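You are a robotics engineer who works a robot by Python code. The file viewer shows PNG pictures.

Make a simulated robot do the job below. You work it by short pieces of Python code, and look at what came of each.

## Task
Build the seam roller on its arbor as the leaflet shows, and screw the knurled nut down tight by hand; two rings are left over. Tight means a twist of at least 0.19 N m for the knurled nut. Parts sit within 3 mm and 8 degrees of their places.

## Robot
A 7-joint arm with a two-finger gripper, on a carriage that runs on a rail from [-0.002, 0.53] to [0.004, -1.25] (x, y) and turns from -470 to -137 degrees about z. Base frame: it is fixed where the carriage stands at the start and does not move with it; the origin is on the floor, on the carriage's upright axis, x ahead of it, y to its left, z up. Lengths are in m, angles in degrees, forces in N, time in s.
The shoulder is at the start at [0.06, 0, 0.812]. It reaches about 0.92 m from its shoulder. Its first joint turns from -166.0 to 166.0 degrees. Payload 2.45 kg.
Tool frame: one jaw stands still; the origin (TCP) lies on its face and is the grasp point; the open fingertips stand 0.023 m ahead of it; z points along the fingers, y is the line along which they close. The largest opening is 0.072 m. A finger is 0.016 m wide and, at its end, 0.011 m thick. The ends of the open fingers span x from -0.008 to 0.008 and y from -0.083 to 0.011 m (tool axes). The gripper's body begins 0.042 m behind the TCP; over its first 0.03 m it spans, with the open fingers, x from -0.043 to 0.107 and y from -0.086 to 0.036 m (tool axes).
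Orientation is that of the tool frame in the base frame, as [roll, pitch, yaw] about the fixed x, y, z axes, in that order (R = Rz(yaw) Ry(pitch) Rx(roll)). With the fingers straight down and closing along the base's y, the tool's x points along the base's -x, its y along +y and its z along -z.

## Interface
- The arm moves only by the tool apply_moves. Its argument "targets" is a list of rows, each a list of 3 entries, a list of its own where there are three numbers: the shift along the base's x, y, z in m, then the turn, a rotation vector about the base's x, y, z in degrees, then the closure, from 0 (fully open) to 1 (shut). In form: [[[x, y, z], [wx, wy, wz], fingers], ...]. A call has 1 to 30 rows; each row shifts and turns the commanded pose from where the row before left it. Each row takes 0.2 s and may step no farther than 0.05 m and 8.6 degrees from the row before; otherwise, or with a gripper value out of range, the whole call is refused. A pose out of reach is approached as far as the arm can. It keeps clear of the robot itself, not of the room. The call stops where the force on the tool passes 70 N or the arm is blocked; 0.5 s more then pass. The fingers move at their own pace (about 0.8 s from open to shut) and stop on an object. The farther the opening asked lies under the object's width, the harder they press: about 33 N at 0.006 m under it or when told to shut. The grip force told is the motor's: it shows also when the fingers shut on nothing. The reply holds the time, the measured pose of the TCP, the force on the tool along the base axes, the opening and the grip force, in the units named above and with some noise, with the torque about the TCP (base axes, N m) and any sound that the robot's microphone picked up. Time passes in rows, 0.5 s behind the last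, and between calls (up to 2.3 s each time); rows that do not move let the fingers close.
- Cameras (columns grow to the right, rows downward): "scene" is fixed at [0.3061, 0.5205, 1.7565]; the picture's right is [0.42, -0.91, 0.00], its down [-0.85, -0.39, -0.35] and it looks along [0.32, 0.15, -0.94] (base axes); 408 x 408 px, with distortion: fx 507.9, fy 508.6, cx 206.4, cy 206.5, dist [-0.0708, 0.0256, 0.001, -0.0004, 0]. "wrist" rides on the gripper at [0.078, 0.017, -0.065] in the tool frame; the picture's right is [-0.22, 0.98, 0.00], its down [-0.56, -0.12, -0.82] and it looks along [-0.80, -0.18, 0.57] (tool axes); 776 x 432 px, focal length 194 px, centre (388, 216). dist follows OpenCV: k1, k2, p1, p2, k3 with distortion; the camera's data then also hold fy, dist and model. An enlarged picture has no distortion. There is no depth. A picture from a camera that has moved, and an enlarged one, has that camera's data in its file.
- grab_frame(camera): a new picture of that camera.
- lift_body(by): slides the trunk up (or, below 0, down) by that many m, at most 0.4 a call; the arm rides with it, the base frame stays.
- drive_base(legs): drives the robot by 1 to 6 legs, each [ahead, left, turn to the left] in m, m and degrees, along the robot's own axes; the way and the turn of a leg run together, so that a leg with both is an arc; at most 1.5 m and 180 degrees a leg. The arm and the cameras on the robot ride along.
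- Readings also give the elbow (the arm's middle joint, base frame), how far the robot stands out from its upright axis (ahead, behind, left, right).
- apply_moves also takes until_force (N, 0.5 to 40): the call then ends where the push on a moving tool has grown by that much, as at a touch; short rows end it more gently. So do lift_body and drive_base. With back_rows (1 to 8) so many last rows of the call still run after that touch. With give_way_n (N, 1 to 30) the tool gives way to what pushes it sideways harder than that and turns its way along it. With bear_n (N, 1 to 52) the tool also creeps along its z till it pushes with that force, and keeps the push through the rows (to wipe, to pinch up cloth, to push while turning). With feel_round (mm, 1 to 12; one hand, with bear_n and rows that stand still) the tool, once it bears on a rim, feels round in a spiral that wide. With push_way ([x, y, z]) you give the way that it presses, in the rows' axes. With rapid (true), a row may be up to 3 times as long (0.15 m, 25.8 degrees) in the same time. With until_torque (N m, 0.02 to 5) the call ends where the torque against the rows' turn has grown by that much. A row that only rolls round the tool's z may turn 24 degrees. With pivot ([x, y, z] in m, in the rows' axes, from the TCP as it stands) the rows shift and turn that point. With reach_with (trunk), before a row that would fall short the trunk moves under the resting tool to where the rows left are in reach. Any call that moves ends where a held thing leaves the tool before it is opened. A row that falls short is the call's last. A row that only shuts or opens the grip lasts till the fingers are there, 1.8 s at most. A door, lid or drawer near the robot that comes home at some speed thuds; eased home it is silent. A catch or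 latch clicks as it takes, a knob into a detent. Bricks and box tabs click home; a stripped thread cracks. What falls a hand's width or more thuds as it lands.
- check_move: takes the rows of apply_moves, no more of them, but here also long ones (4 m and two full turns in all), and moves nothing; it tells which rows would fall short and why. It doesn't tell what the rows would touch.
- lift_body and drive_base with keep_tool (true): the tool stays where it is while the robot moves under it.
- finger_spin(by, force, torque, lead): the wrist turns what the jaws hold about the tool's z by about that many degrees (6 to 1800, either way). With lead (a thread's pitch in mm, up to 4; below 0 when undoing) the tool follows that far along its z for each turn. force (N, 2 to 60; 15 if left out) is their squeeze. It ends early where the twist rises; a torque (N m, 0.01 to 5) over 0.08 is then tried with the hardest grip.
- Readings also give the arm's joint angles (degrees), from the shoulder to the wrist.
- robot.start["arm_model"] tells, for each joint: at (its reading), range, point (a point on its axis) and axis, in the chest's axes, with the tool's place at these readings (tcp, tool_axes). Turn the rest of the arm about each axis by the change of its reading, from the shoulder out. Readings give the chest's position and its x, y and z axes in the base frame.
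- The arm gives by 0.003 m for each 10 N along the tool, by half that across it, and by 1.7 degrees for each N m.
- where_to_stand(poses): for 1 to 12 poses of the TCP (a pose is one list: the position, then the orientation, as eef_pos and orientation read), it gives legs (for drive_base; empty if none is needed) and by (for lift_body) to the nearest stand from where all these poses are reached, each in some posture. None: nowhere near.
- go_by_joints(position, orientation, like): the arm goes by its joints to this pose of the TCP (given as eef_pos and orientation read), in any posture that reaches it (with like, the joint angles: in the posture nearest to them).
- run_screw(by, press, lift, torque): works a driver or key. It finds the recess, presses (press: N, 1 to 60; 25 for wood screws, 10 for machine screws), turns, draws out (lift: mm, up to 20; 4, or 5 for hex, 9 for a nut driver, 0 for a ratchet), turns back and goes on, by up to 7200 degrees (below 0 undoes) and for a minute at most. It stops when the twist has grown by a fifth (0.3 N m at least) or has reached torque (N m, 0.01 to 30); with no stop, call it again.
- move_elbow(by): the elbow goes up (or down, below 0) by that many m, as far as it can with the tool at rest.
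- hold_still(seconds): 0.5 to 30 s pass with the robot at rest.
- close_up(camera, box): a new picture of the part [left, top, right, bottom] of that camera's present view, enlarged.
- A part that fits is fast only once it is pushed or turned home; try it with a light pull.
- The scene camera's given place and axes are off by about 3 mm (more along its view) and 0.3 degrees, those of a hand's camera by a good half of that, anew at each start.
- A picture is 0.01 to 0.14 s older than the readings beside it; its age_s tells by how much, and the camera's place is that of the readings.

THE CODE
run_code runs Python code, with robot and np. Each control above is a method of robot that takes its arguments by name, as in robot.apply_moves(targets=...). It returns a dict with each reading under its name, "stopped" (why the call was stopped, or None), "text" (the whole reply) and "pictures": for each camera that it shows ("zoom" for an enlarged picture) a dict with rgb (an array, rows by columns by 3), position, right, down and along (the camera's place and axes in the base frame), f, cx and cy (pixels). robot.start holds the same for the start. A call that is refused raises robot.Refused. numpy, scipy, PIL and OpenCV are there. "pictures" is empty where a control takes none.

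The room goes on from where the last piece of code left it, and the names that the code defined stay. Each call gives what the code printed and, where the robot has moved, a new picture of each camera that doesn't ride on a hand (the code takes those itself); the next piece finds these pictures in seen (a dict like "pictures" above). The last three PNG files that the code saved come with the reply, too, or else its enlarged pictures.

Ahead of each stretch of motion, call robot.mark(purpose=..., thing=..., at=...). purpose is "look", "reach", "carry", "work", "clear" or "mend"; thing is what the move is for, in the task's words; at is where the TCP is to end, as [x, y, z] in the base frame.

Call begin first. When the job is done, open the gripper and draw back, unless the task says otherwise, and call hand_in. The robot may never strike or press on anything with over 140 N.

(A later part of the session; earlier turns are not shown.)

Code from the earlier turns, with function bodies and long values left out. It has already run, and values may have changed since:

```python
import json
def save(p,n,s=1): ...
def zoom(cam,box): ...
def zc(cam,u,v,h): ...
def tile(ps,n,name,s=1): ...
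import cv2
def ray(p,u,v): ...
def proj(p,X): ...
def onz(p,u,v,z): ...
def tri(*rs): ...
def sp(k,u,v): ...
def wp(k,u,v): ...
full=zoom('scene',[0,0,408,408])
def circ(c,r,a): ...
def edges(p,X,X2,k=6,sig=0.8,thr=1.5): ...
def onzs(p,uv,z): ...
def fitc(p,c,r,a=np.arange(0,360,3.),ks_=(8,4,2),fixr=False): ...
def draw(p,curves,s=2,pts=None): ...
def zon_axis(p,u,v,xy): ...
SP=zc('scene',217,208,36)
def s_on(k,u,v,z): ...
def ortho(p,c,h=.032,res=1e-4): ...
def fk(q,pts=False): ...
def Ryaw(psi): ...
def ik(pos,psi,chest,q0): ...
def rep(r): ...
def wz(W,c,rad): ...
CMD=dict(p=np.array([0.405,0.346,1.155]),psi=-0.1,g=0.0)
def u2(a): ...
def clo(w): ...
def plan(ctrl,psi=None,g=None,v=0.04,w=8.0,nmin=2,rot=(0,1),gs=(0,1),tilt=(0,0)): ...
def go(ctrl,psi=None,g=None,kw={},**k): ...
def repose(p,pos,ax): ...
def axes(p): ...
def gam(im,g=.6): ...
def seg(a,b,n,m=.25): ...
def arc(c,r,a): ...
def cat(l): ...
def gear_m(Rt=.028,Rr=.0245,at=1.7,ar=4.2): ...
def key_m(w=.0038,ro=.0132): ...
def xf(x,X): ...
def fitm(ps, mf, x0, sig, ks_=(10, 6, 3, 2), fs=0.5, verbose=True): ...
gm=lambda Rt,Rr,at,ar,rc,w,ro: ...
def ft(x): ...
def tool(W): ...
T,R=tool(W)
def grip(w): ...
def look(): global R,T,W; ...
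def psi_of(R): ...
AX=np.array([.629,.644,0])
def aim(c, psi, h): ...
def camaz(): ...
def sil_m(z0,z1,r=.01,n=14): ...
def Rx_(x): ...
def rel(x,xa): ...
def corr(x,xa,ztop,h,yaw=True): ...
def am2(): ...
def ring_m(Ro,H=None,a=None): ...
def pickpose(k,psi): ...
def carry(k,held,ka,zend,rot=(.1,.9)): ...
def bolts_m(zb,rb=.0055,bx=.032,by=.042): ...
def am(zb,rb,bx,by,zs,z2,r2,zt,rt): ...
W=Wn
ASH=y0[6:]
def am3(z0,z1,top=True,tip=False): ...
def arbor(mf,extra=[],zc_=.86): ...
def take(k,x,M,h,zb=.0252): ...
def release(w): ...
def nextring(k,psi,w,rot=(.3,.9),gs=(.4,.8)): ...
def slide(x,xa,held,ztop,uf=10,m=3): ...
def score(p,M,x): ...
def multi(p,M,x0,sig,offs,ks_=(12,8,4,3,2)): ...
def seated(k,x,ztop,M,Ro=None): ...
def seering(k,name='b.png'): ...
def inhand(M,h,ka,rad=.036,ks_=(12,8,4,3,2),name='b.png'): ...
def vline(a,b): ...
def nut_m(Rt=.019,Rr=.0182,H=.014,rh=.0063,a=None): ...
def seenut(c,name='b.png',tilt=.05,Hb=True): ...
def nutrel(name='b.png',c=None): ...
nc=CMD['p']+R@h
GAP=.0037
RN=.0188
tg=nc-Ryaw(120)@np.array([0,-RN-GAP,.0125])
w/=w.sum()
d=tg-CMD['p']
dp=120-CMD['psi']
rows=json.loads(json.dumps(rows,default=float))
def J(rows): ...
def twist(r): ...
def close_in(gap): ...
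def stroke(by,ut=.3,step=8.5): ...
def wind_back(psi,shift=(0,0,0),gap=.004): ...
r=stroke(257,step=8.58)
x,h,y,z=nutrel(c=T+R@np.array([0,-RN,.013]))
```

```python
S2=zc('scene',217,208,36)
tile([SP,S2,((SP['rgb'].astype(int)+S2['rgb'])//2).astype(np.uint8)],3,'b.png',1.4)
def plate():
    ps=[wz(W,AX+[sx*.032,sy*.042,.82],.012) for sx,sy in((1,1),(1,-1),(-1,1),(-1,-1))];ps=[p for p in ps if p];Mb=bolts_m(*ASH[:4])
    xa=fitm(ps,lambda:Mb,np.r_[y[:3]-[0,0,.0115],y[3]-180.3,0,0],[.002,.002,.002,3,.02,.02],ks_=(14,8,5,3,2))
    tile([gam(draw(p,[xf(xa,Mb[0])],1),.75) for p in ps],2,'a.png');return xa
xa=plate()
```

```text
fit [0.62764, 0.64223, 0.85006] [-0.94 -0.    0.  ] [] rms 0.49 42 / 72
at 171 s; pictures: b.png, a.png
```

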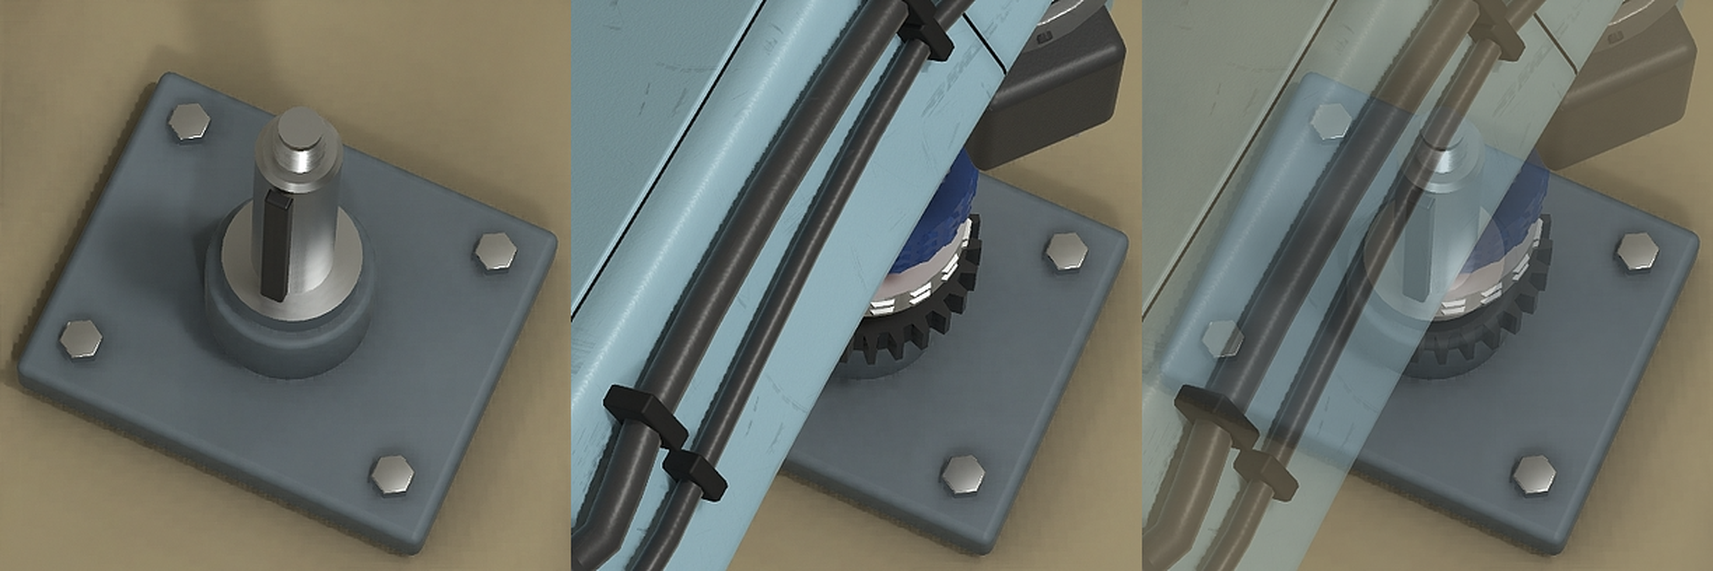

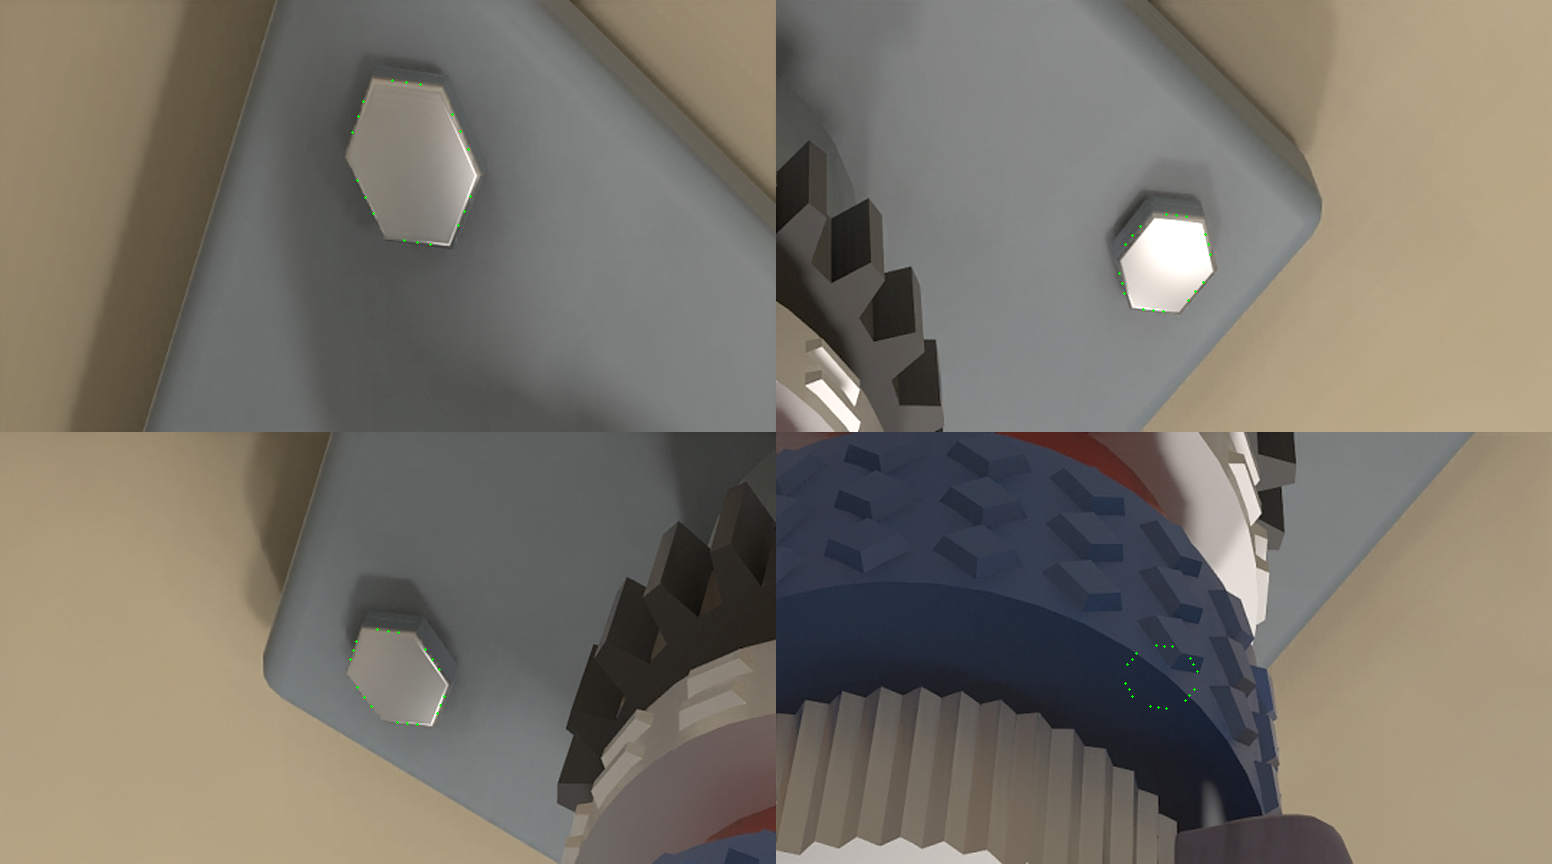

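```python
def wind_back(psi,shift=(0,0,0),gap=.004):
    d=gap*u2(CMD['psi']+90)+np.array(shift);CMD['p']=CMD['p']+d;CMD['g']=clo(.047)
    rep(robot.apply_moves(targets=J([[[0,0,0],[0,0,0],CMD['g']],[d,[0,0,0],CMD['g']]])))
    pv=-(RN+gap)*u2(CMD['psi']+90);c=CMD['p']+pv;dp=psi-CMD['psi']
    w=np.array([.35,.7]+[1]*int(np.ceil(dp/17-2))+[.7,.35]);w/=w.sum();rows=J([[[0,0,0],[0,0,dp*k],CMD['g']] for k in w])
    r=rep(robot.apply_moves(targets=rows,pivot=pv.tolist(),rapid=True));assert not r['stopped'];CMD.update(psi=psi,p=c+(RN+gap)*u2(psi+90));return r
for i in range(2):
    wind_back(125);look()
    x,h=seenut(T+R@np.array([0,-RN-.004,.013]));assert abs(h[0])<.002 and abs(h[1]+RN+.004)<.002
    r=close_in(.004);twist(r);assert np.linalg.norm(r['force'])<12
    r=stroke(257,step=8.58);look()
    x,h,y,z=nutrel(c=T+R@np.array([0,-RN,.013]))
    if r['stopped']: break
```

```text
None | t 171.6 pos [0.645, 0.6288, 0.9452] ori [179.9, 0.1, 47.7] F [-0.2, -0.1, 0.0] M [-0.01, 0.0, -0.04] open 0.0471 0.0 q [-30.3, 41.0, -41.2, 58.1, -9.1, 107.9, 94.1]
   > joints allow a turn about the tool's z of: [140.0, -290.0]
None | t 175.7 pos [0.61, 0.6303, 0.9475] ori [-179.9, -0.3, -55.3] F [0.3, 0.0, -0.5] M [0.0, 0.03, 0.03] open 0.0471 0.1 q [-1.7, 31.2, 18.7, 69.2, -39.3, 97.2, -135.0]
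   > joints allow a turn about the tool's z of: [360.0, -40.0]
best 113 / 180 [0.6271, 0.64188, 0.93455] [-0.   -0.06  0.01]
best 322 / 334 [0.62708, 0.64195, 0.93448] [-6.01 -0.03 -0.02]
nut in tool [-0.0003 -0.0225  0.0148]
None | t 176.6 pos [0.6126, 0.6327, 0.9452] ori [-179.9, -0.2, -55.1] F [2.2, 1.3, -0.4] M [0.03, -0.02, -0.01] open 0.0372 26.2 q [-2.1, 31.6, 18.6, 68.3, -39.6, 97.6, -135.2]
   > joints allow a turn about the tool's z of: [360.0, -40.0]
   twist about the arbor -0.006
None | t 183.1 pos [0.6408, 0.6294, 0.9452] ori [-180.0, 0.0, 47.7] F [-3.2, -3.4, -0.2] M [-0.02, -0.01, 0.11] open 0.0372 32.4 q [-30.7, 40.3, -40.5, 59.3, -9.2, 107.0, 94.8]
   > joints allow a turn about the tool's z of: [140.0, -290.0]
   twist about the arbor 0.022
   turned 257
best 110 / 180 [0.62886, 0.64148, 0.93292] [-0.   -0.02  0.03]
best 299 / 334 [0.62897, 0.64151, 0.93302] [-0.83  0.    0.16]
nut in tool [ 0.0002 -0.0189  0.0148]
best 79 / 97 [0.62841, 0.64127, 0.86058] [180.43  -0.     0.  ]
best 95 / 122 [0.62836, 0.64135, 0.91623] [-0.    0.    0.01]
nut-gear [ 0.56  0.24 72.44] nut-blue [ 0.61  0.16 16.79] gap 2.79 tilt [0.   0.16]
None | t 184.2 pos [0.6443, 0.6278, 0.9452] ori [-180.0, 0.0, 47.6] F [-0.2, 0.2, -0.7] M [0.03, 0.03, 0.02] open 0.0474 0.1 q [-30.1, 40.7, -40.4, 58.2, -9.4, 107.8, 94.4]
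   > joints allow a turn about the tool's z of: [140.0, -290.0]
None | t 188.2 pos [0.6085, 0.631, 0.9462] ori [180.0, -0.2, -55.0] F [0.0, 0.4, 0.3] M [-0.05, -0.01, 0.0] open 0.0474 0.0 q [-1.6, 31.2, 19.2, 69.1, -39.8, 97.6, -135.2]
   > joints allow a turn about the tool's z of: [360.0, -40.0]
best 112 / 180 [0.62696, 0.64343, 0.93306] [-0.   -0.04 -0.03]
best 323 / 334 [0.62696, 0.64341, 0.93308] [-0.72 -0.02 -0.06]
nut in tool [ 0.0005 -0.0228  0.016 ]
None | t 188.8 pos [0.6123, 0.634, 0.9451] ori [-179.9, -0.2, -55.1] F [2.3, -0.1, 2.0] M [0.02, -0.09, -0.03] open 0.0369 25.0 q [-2.0, 31.8, 19.1, 68.2, -40.1, 97.9, -135.1]
   > joints allow a turn about the tool's z of: [360.0, -40.0]
   twist about the arbor -0.004
None | t 198.0 pos [0.641, 0.6297, 0.945] ori [179.8, 0.1, 47.5] F [-1.7, -4.2, 0.2] M [-0.11, 0.17, 0.15] open 0.0359 31.7 q [-30.7, 40.0, -40.0, 59.7, -9.5, 106.3, 95.5]
   > joints allow a turn about the tool's z of: [140.0, -290.0]
   twist about the arbor 0.07
   turned 257
best 108 / 180 [0.62766, 0.64209, 0.93221] [ 0.    0.03 -0.01]
best 289 / 334 [0.62795, 0.64219, 0.9325] [-5.32  0.2  -0.12]
nut in tool [ 0.001  -0.0184  0.016 ]
best 76 / 97 [0.62773, 0.64216, 0.86137] [180.03   0.    -0.  ]
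best 100 / 122 [0.62752, 0.64211, 0.91714] [-0.    0.02 -0.04]
nut-gear [ 0.23  0.03 71.13] nut-blue [ 0.43  0.08 15.36] gap 1.36 tilt [ 0.2  -0.12]
at 198 s; pictures: scene, b.png, c.png
```

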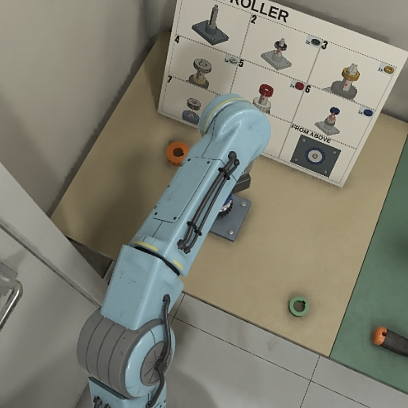

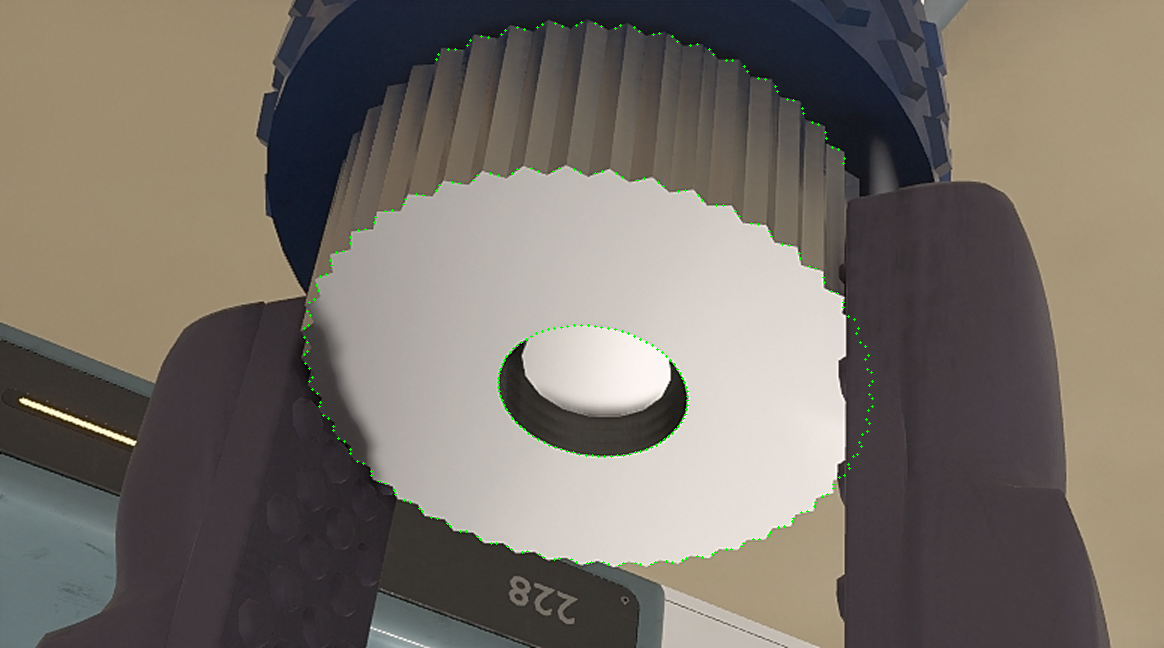

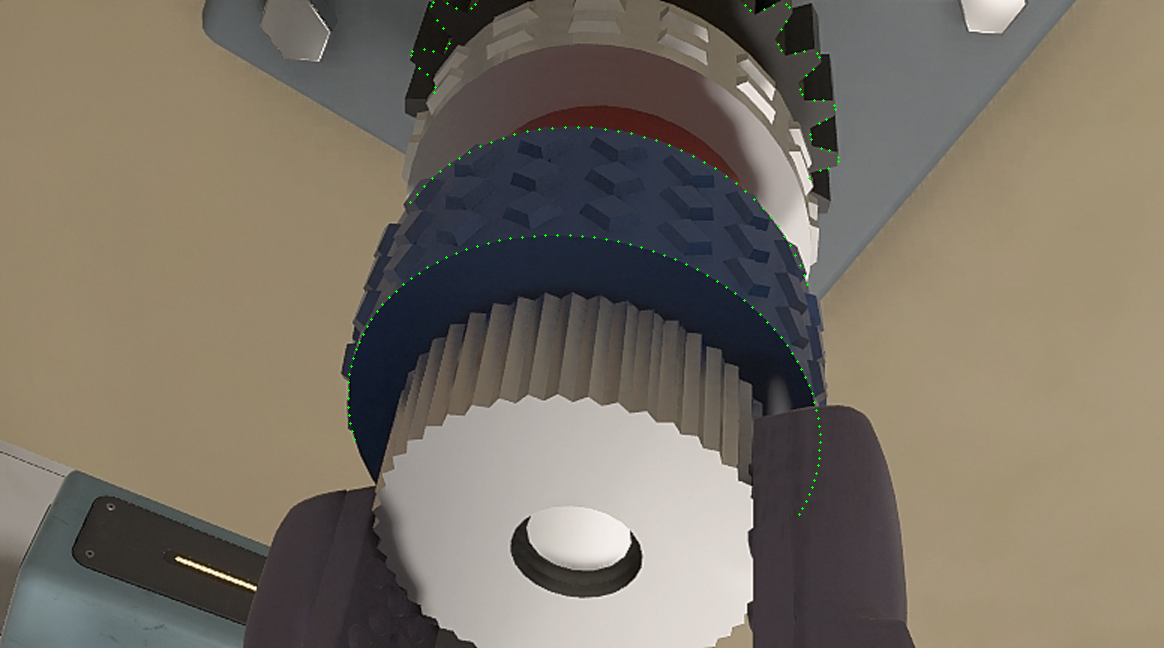

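```python
def close_in(gap,w=.029):
    d=-gap*u2(CMD['psi']+90);CMD['p']=CMD['p']+d;CMD['g']=clo(w)
    return rep(robot.apply_moves(targets=J([[d,[0,0,0],clo(.041)],[[0,0,0],[0,0,0],CMD['g']]])))
def stroke(by,ut=.3,step=8.5):
    n=int(np.ceil(by/step));a=by/n;pv=-RN*u2(CMD['psi']+90);c=CMD['p']+pv;p0=CMD['psi']
    dz=np.diff(np.round(-.00175*a/360*np.arange(n+1),4))
    r=rep(robot.apply_moves(targets=J([[[0,0,d],[0,0,-a],CMD['g']] for d in dz]),pivot=pv.tolist(),until_torque=ut));twist(r)
    done=by if not r['stopped'] else (p0-(r['orientation'][2]-180)+5)%360-5
    CMD['psi']=p0-done;CMD['p']=c+RN*u2(CMD['psi']+90)-[0,0,.00175*done/360];print('   turned',done);return r
wind_back(135,(0,0,-.003));look()
x,h=seenut(T+R@np.array([0,-RN-.004,.014]));assert abs(h[0])<.002 and abs(h[1]+RN+.004)<.002
r=close_in(.004,.034);twist(r);assert np.linalg.norm(r['force'])<12
r=stroke(220,ut=.22);look()
x,h,y,z=nutrel(c=T+R@np.array([0,-RN,.014]))
```

```text
None | t 199.4 pos [0.6433, 0.6288, 0.9424] ori [179.9, 0.1, 47.4] F [-0.1, 0.5, -0.4] M [-0.01, 0.01, 0.02] open 0.0474 0.1 q [-30.1, 40.6, -39.9, 58.9, -9.4, 106.8, 95.2]
   > joints allow a turn about the tool's z of: [140.0, -290.0]
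None | t 203.5 pos [0.6109, 0.6265, 0.9433] ori [-179.8, 0.1, -45.2] F [-1.0, 0.5, -0.2] M [0.01, 0.01, 0.02] open 0.0474 0.0 q [0.2, 31.7, 21.5, 69.4, -40.6, 96.9, -144.4]
   > joints allow a turn about the tool's z of: [360.0, -30.0]
best 113 / 180 [0.62853, 0.64313, 0.93257] [-0.   -0.03 -0.  ]
best 316 / 330 [0.6285, 0.64318, 0.93253] [-5.26  0.02  0.01]
nut in tool [ 0.0006 -0.0231  0.0143]
None | t 204.6 pos [0.6146, 0.631, 0.9431] ori [-179.8, 0.1, -45.7] F [-0.6, 0.1, 0.4] M [-0.01, -0.03, 0.03] open 0.0368 16.2 q [-0.3, 32.3, 21.3, 68.3, -40.9, 97.5, -144.0]
   > joints allow a turn about the tool's z of: [360.0, -30.0]
   twist about the arbor 0.021
stopped in row 10: the torque grew by the amount asked; the commanded pose is now the measured one | t 207.2 pos [0.613, 0.6533, 0.9414] ori [-179.9, -0.1, -122.1] F [0.5, 0.3, -0.1] M [-0.04, 0.0, -0.04] open 0.0368 15.9 q [-11.0, 31.9, 6.6, 67.2, -33.2, 97.3, -70.7]
   > joints allow a turn about the tool's z of: [330.0, -110.0]
   > stopped in row 10: the torque grew by the amount asked; the commanded pose is now the measured one
   twist about the arbor -0.05
   turned 77.10000000000002
best 112 / 180 [0.62808, 0.64299, 0.93197] [-0.    0.03 -0.02]
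best 277 / 330 [0.62793, 0.6429, 0.93213] [ 0.96 -0.02 -0.04]
nut in tool [ 0.0006 -0.0187  0.0142]
best 76 / 97 [0.6283, 0.64305, 0.8613] [180.49   0.     0.  ]
best 88 / 122 [0.62819, 0.64319, 0.91713] [-0.    0.01 -0.  ]
nut-gear [-0.37 -0.15 70.83] nut-blue [-0.26 -0.29 15.  ] gap 1.0 tilt [-0.02 -0.04]
at 207 s; pictures: scene, b.png, c.png
```

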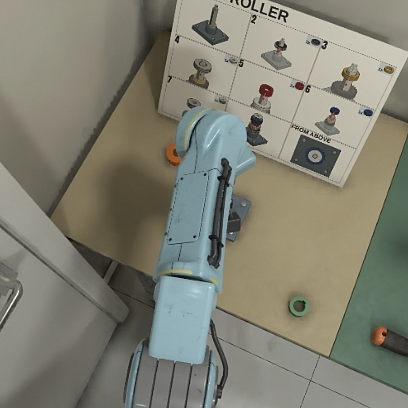

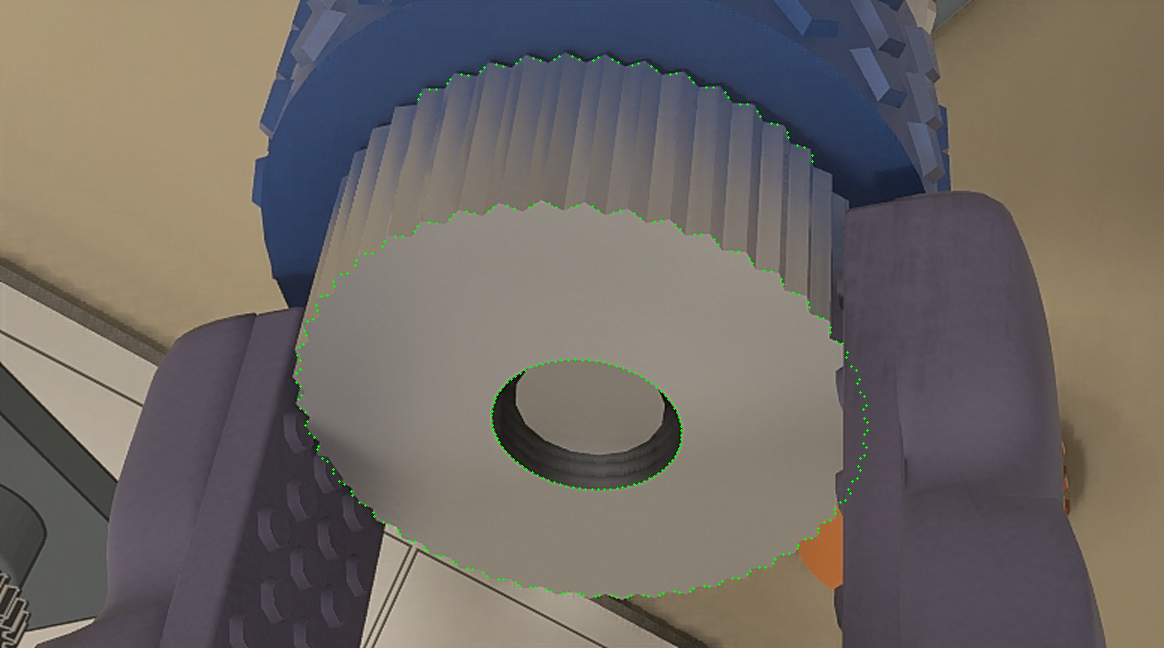

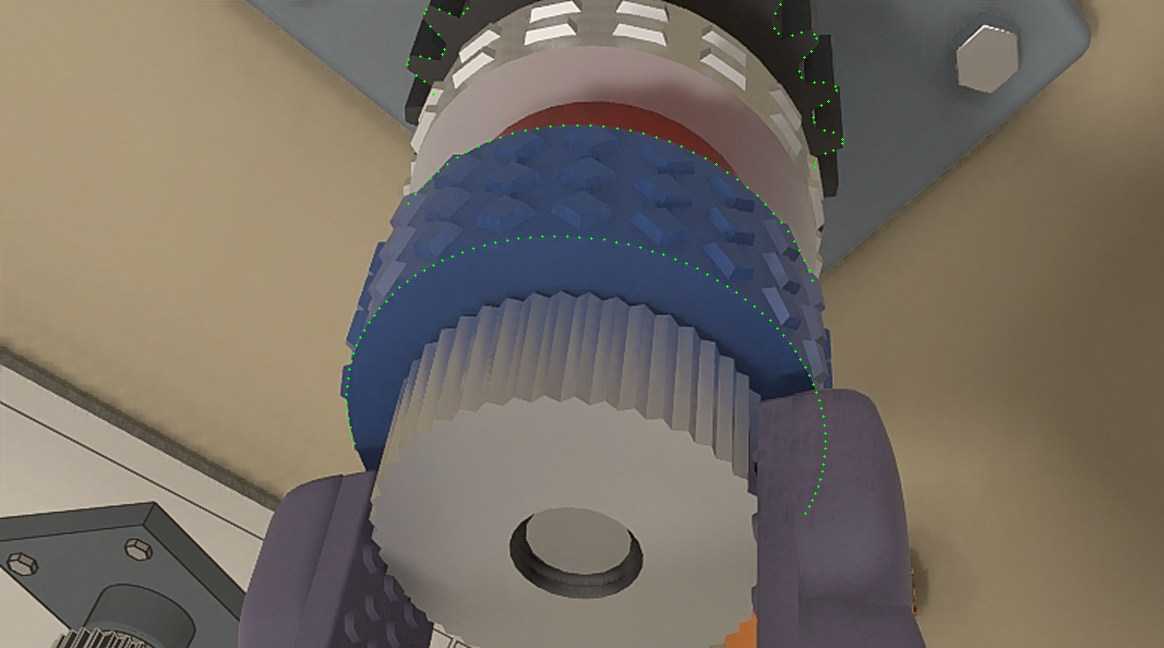

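```python
r=stroke(20,ut=.35,step=4);t=twist(r)
if not r['stopped'] and t<.09:
    r=stroke(130,ut=.35,step=7)
look();x,h,y,z=nutrel(c=T+R@np.array([0,-RN,.014]))
```

```text
None | t 208.9 pos [0.6181, 0.6578, 0.9426] ori [-179.9, 0.1, -141.5] F [2.0, -0.1, -0.7] M [0.01, 0.0, 0.15] open 0.0374 17.9 q [-13.7, 32.8, 2.5, 65.4, -31.5, 98.2, -52.7]
   > joints allow a turn about the tool's z of: [310.0, -130.0]
   twist about the arbor 0.122
   turned 20
   twist about the arbor 0.122
best 112 / 180 [0.62668, 0.64321, 0.93186] [-0.   -0.02  0.01]
best 292 / 330 [0.6265, 0.64319, 0.93202] [-1.15 -0.17  0.03]
nut in tool [ 0.0015 -0.019   0.0142]
best 79 / 97 [0.62689, 0.64305, 0.86116] [179.83  -0.01   0.  ]
best 88 / 122 [0.62684, 0.64331, 0.91701] [-0.   -0.01  0.01]
nut-gear [-0.39  0.14 70.86] nut-blue [-0.34 -0.13 15.01] gap 1.01 tilt [-0.17  0.03]
at 209 s; pictures: scene, b.png, c.png
```

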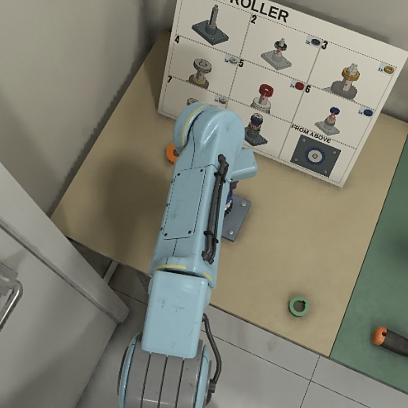

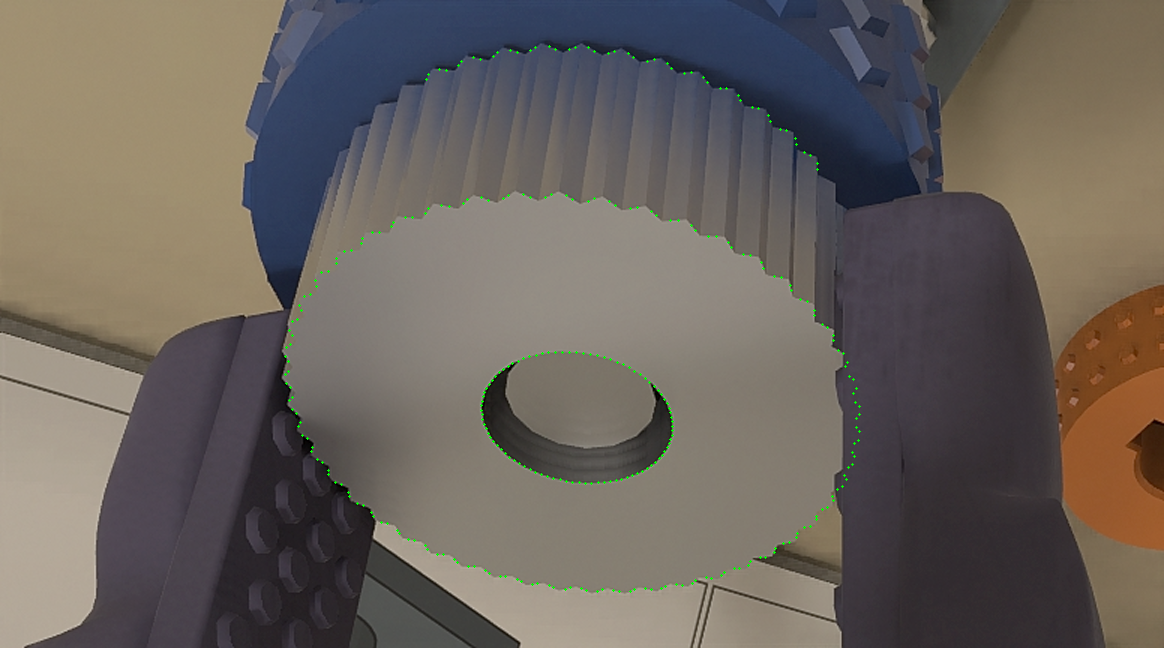

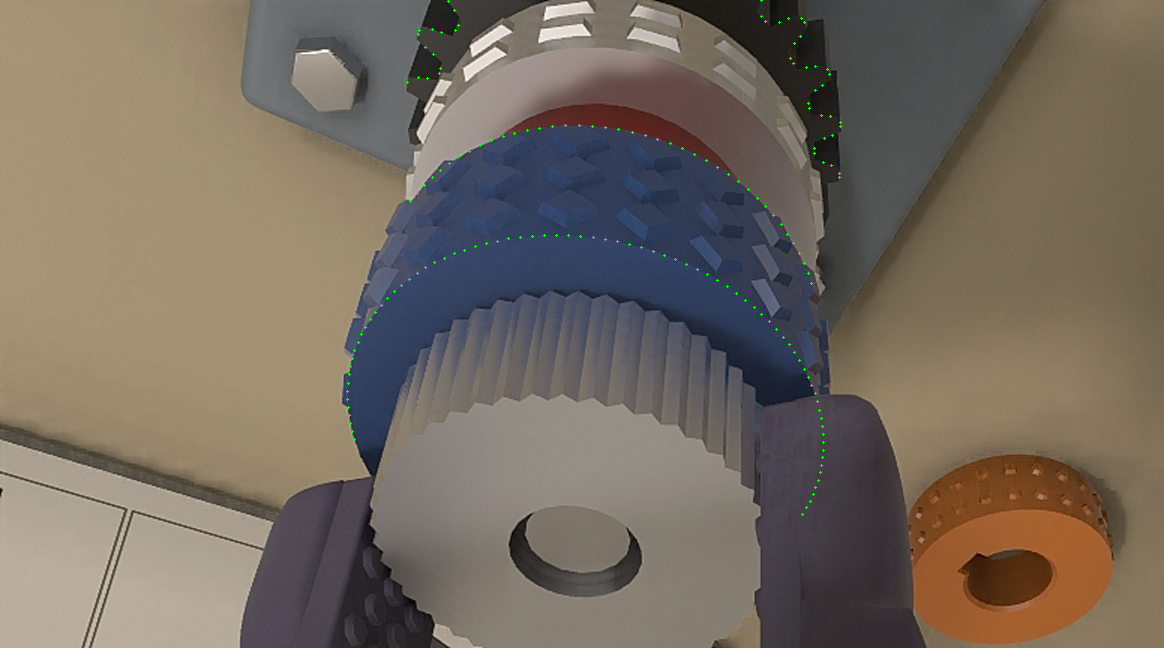

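```python
import io,contextlib
def track():
    global x,h,y,z
    look()
    with contextlib.redirect_stdout(io.StringIO()): x,h,y,z=nutrel(c=T+R@np.array([.001,-RN,.014]))
    print('   knurl phase',round((x[3]-y[3]+180)%7.5,2),'hand vs gear',round(psi_of(R)-y[3]+180.45,2),'nut-gear z',round((x[2]-y[2])*1000,2),'gap',round((x[2]-z[2])*1000-14,2),'in tool',h)
track()
r=grip(0);twist(r);track()
r=stroke(6,ut=.45,step=2);track()
```

```text
knurl phase 6.52 hand vs gear 39.08 nut-gear z 70.88 gap 1.01 in tool [ 0.0015 -0.019   0.0142]
None | t 209.8 pos [0.6182, 0.6577, 0.9426] ori [-179.9, 0.1, -141.5] F [2.0, -1.6, 0.5] M [0.0, -0.03, 0.05] open 0.037 31.5 q [-13.7, 32.9, 2.5, 65.4, -31.6, 98.2, -52.7]
   > mean force: [1.59, -2.05, 0.07]
   > joints allow a turn about the tool's z of: [310.0, -130.0]
   twist about the arbor 0.039
   knurl phase 6.56 hand vs gear 38.51 nut-gear z 70.83 gap 1.04 in tool [ 0.0013 -0.0188  0.0142]
None | t 210.7 pos [0.6201, 0.6596, 0.9415] ori [-179.7, 0.1, -147.5] F [1.3, -2.9, 1.4] M [-0.03, -0.01, 0.05] open 0.0362 29.9 q [-14.5, 33.1, 1.2, 65.0, -31.1, 98.2, -47.0]
   > joints allow a turn about the tool's z of: [300.0, -140.0]
   twist about the arbor 0.059
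   turned 6
   knurl phase 6.6 hand vs gear 33.37 nut-gear z 70.78 gap 1.02 in tool [ 0.0011 -0.0187  0.0141]
at 211 s; pictures: scene, b.png, c.png
```

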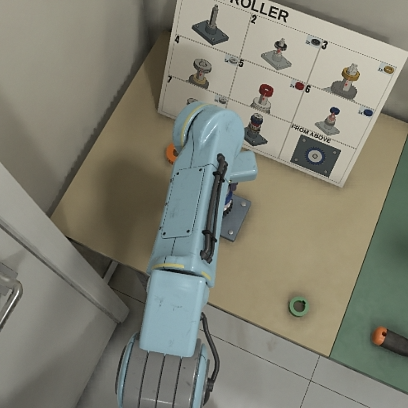

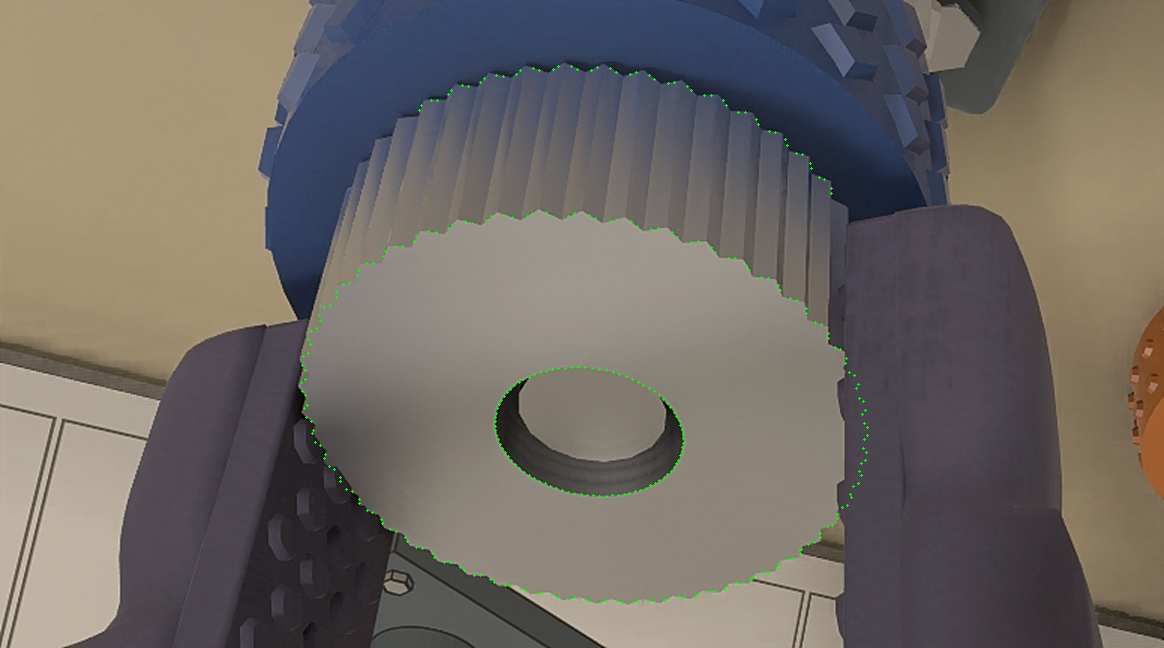

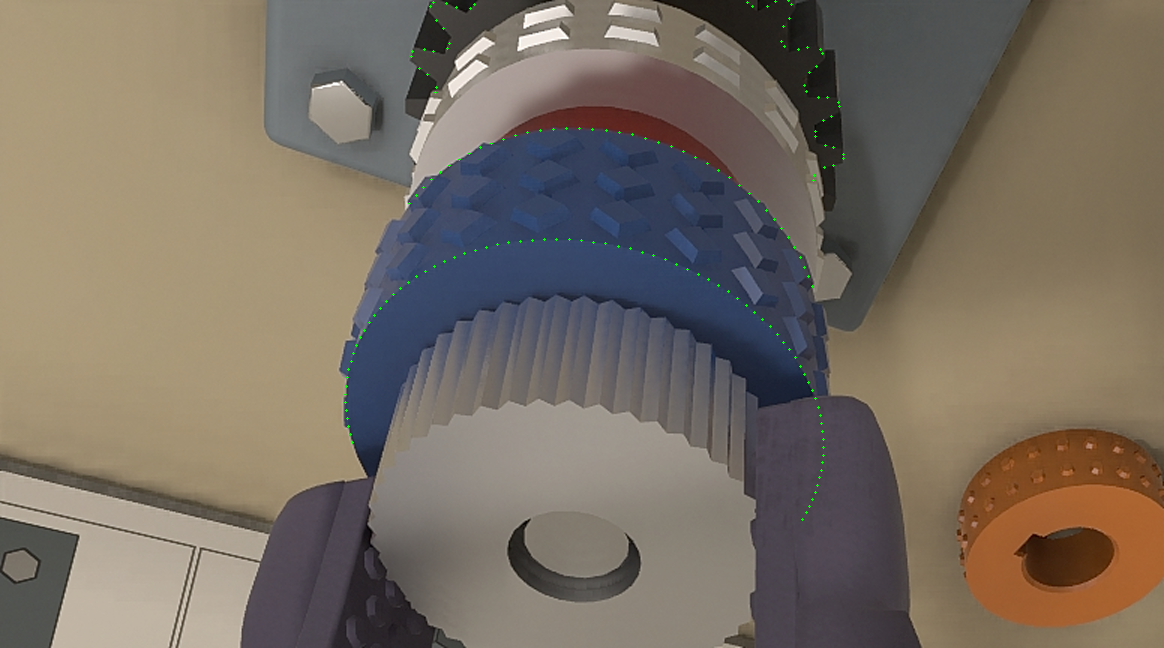

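```python
for i in range(3):
    r=stroke(5,ut=.45,step=1.7);track()
    if r['stopped'] or twist(r)>.27: break
```

```text
None | t 211.5 pos [0.6204, 0.6592, 0.9422] ori [-179.7, -0.1, -152.0] F [0.9, -3.4, 0.8] M [-0.01, 0.09, 0.34] open 0.0362 29.3 q [-15.0, 33.5, 0.2, 64.2, -30.9, 99.1, -43.3]
   > joints allow a turn about the tool's z of: [300.0, -140.0]
   twist about the arbor 0.355
   turned 5
   knurl phase 5.39 hand vs gear 28.59 nut-gear z 70.77 gap 1.09 in tool [ 0.0012 -0.0185  0.0142]
   twist about the arbor 0.355
at 211 s; pictures: scene, b.png, c.png
```

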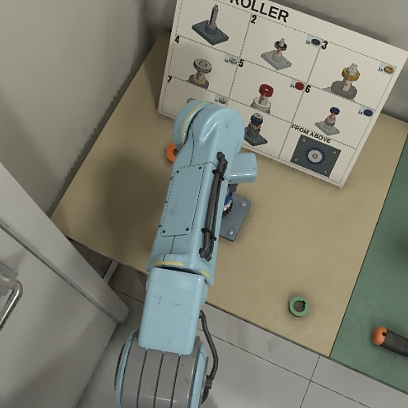

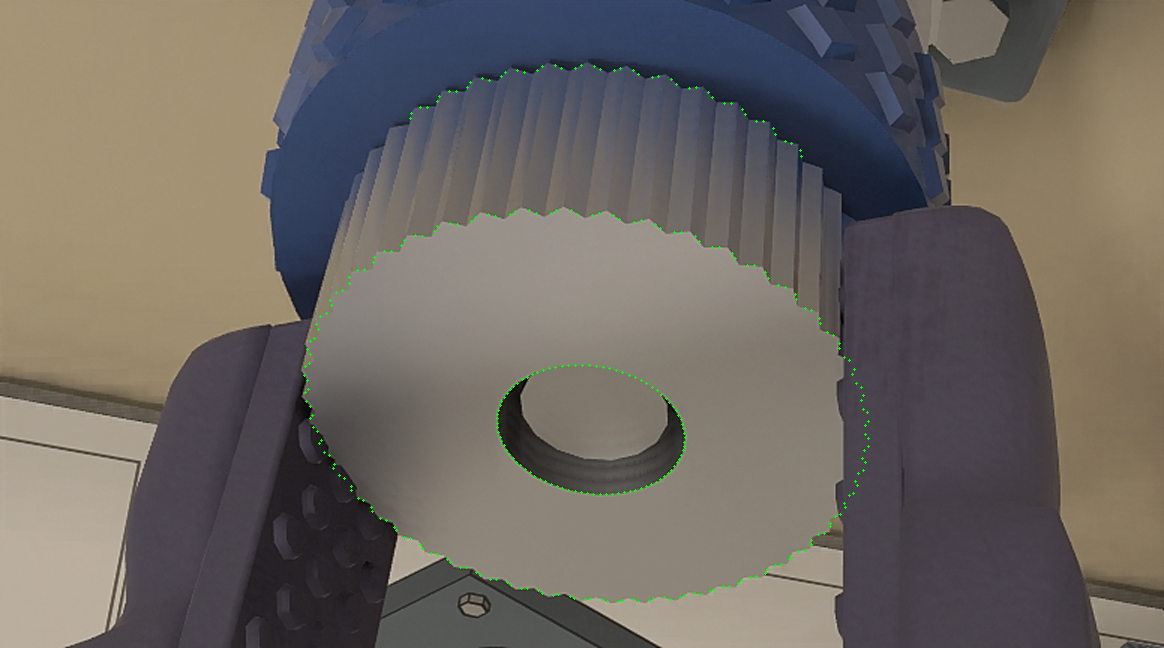

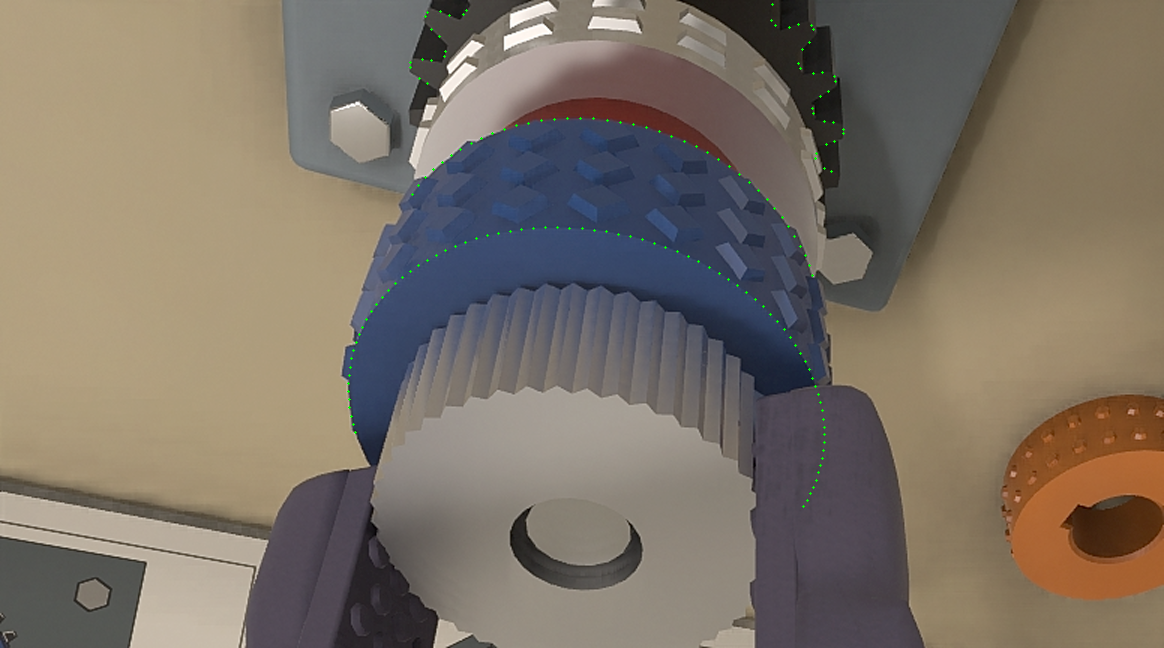

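```python
r=stroke(3,ut=.2,step=1);track()
r=rep(robot.hold_still(seconds=.5));twist(r);track()
```

```text
None | t 212.3 pos [0.622, 0.6599, 0.9413] ori [-179.7, -0.2, -154.9] F [2.4, -3.0, 1.2] M [0.06, -0.02, 0.38] open 0.0362 29.0 q [-15.4, 33.7, -0.3, 63.9, -30.6, 99.3, -40.7]
   > joints allow a turn about the tool's z of: [290.0, -140.0]
   twist about the arbor 0.363
   turned 3
   knurl phase 2.68 hand vs gear 25.29 nut-gear z 70.8 gap 1.02 in tool [ 0.0012 -0.0185  0.0141]
None | t 212.8 pos [0.622, 0.6599, 0.9413] ori [-179.7, -0.2, -154.9] F [2.7, -3.0, 0.5] M [0.02, 0.01, 0.34] open 0.0361 28.9 q [-15.4, 33.7, -0.4, 63.9, -30.6, 99.3, -40.6]
   > mean force: [2.53, -2.73, 0.62]
   twist about the arbor 0.318
   knurl phase 2.48 hand vs gear 25.08 nut-gear z 70.8 gap 0.98 in tool [ 0.0012 -0.0185  0.0141]
at 213 s; pictures: scene, b.png, c.png
```

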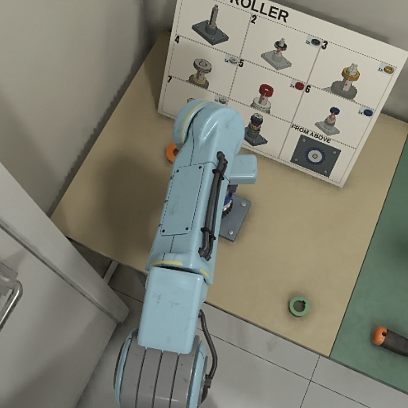

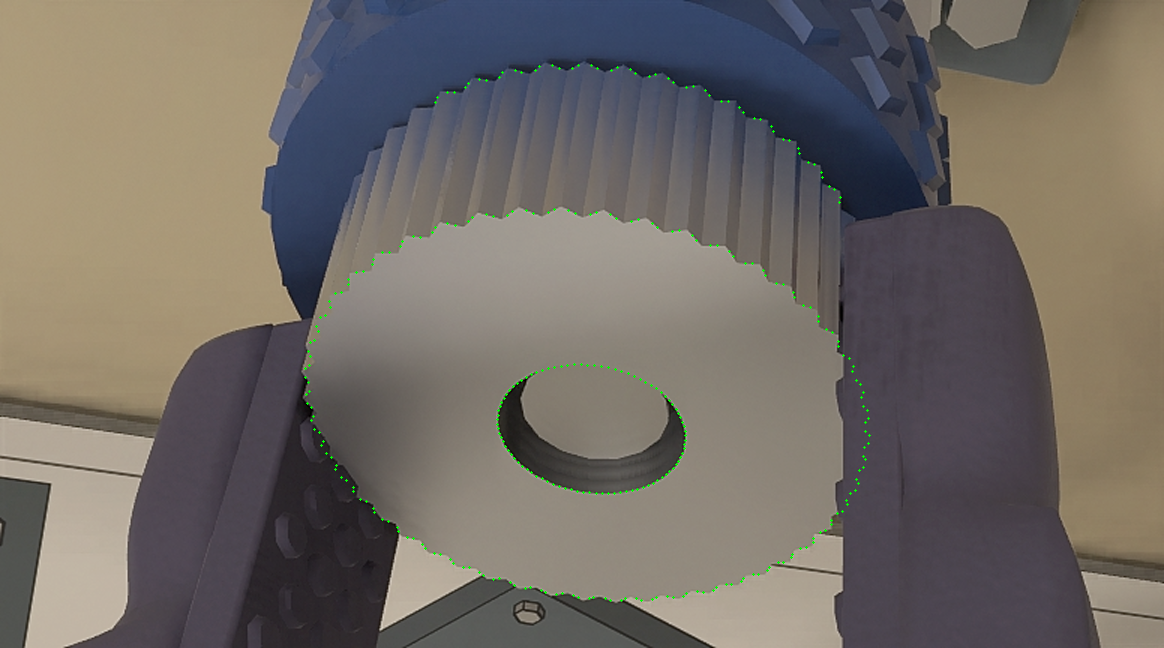

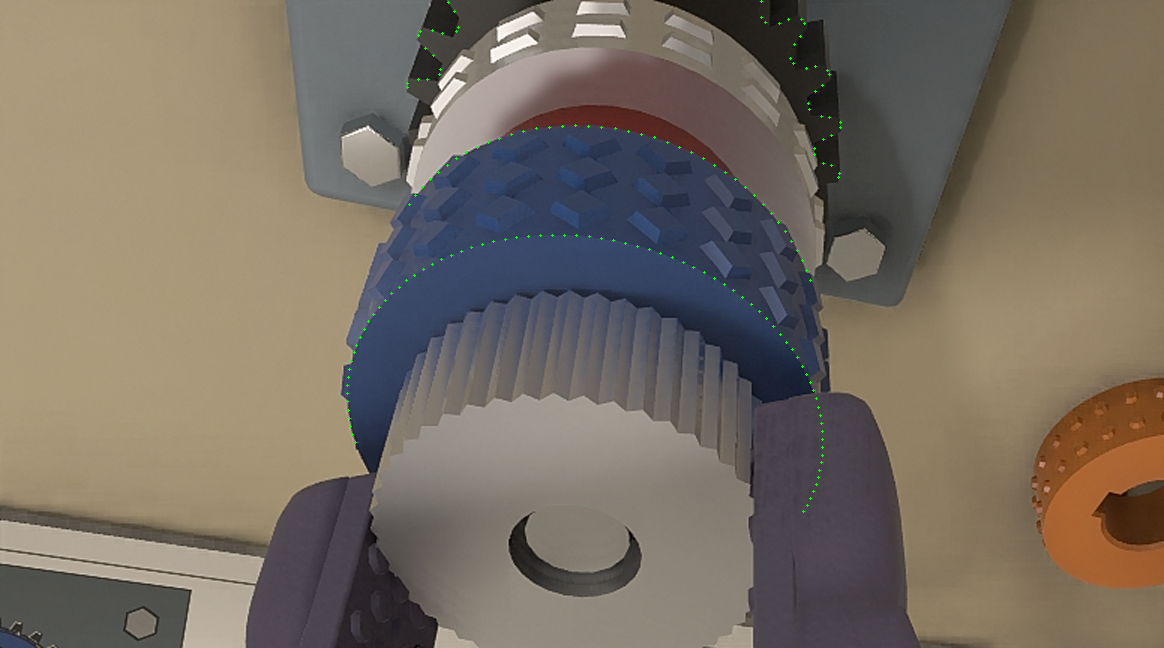

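```python
save(W,'a.png',1.5)
LP0=np.array([.7867,.432,.802]);ln=np.cross([0,1,0],np.array([.9333,0,1.0681])-[.7867,0,.7984]);ln/=np.linalg.norm(ln)
o,d=ray(full,513/2,258/2);c=o+d*((LP0-o)@ln)/(d@ln);print(c,proj(W,c))
LW=wz(W,c,.03);LS=zc('scene',257,126,14)
def flat(p,c,h=.03,res=6e-5):
    g=np.arange(-h,h,res);U,V=np.meshgrid(g,g);up=np.cross(ln,[0,1,0]);up*=np.sign(up[2])
    X=c+np.outer(U.ravel(),[0,-1,0])-np.outer(V.ravel(),up)
    uv=proj(p,X).reshape(len(g),len(g),2).astype(np.float32)-.5
    return cv2.remap(p['rgb'],uv[...,0],uv[...,1],cv2.INTER_CUBIC)
FW,FS=flat(LW,c),flat(LS,c)
tile([gam(FW,.6),gam(FS,.6)],2,'b.png',.9)
```

```text
[0.8129 0.6393 0.8501] [[349.5803 229.436 ]]
at 213 s; pictures: a.png, b.png
```

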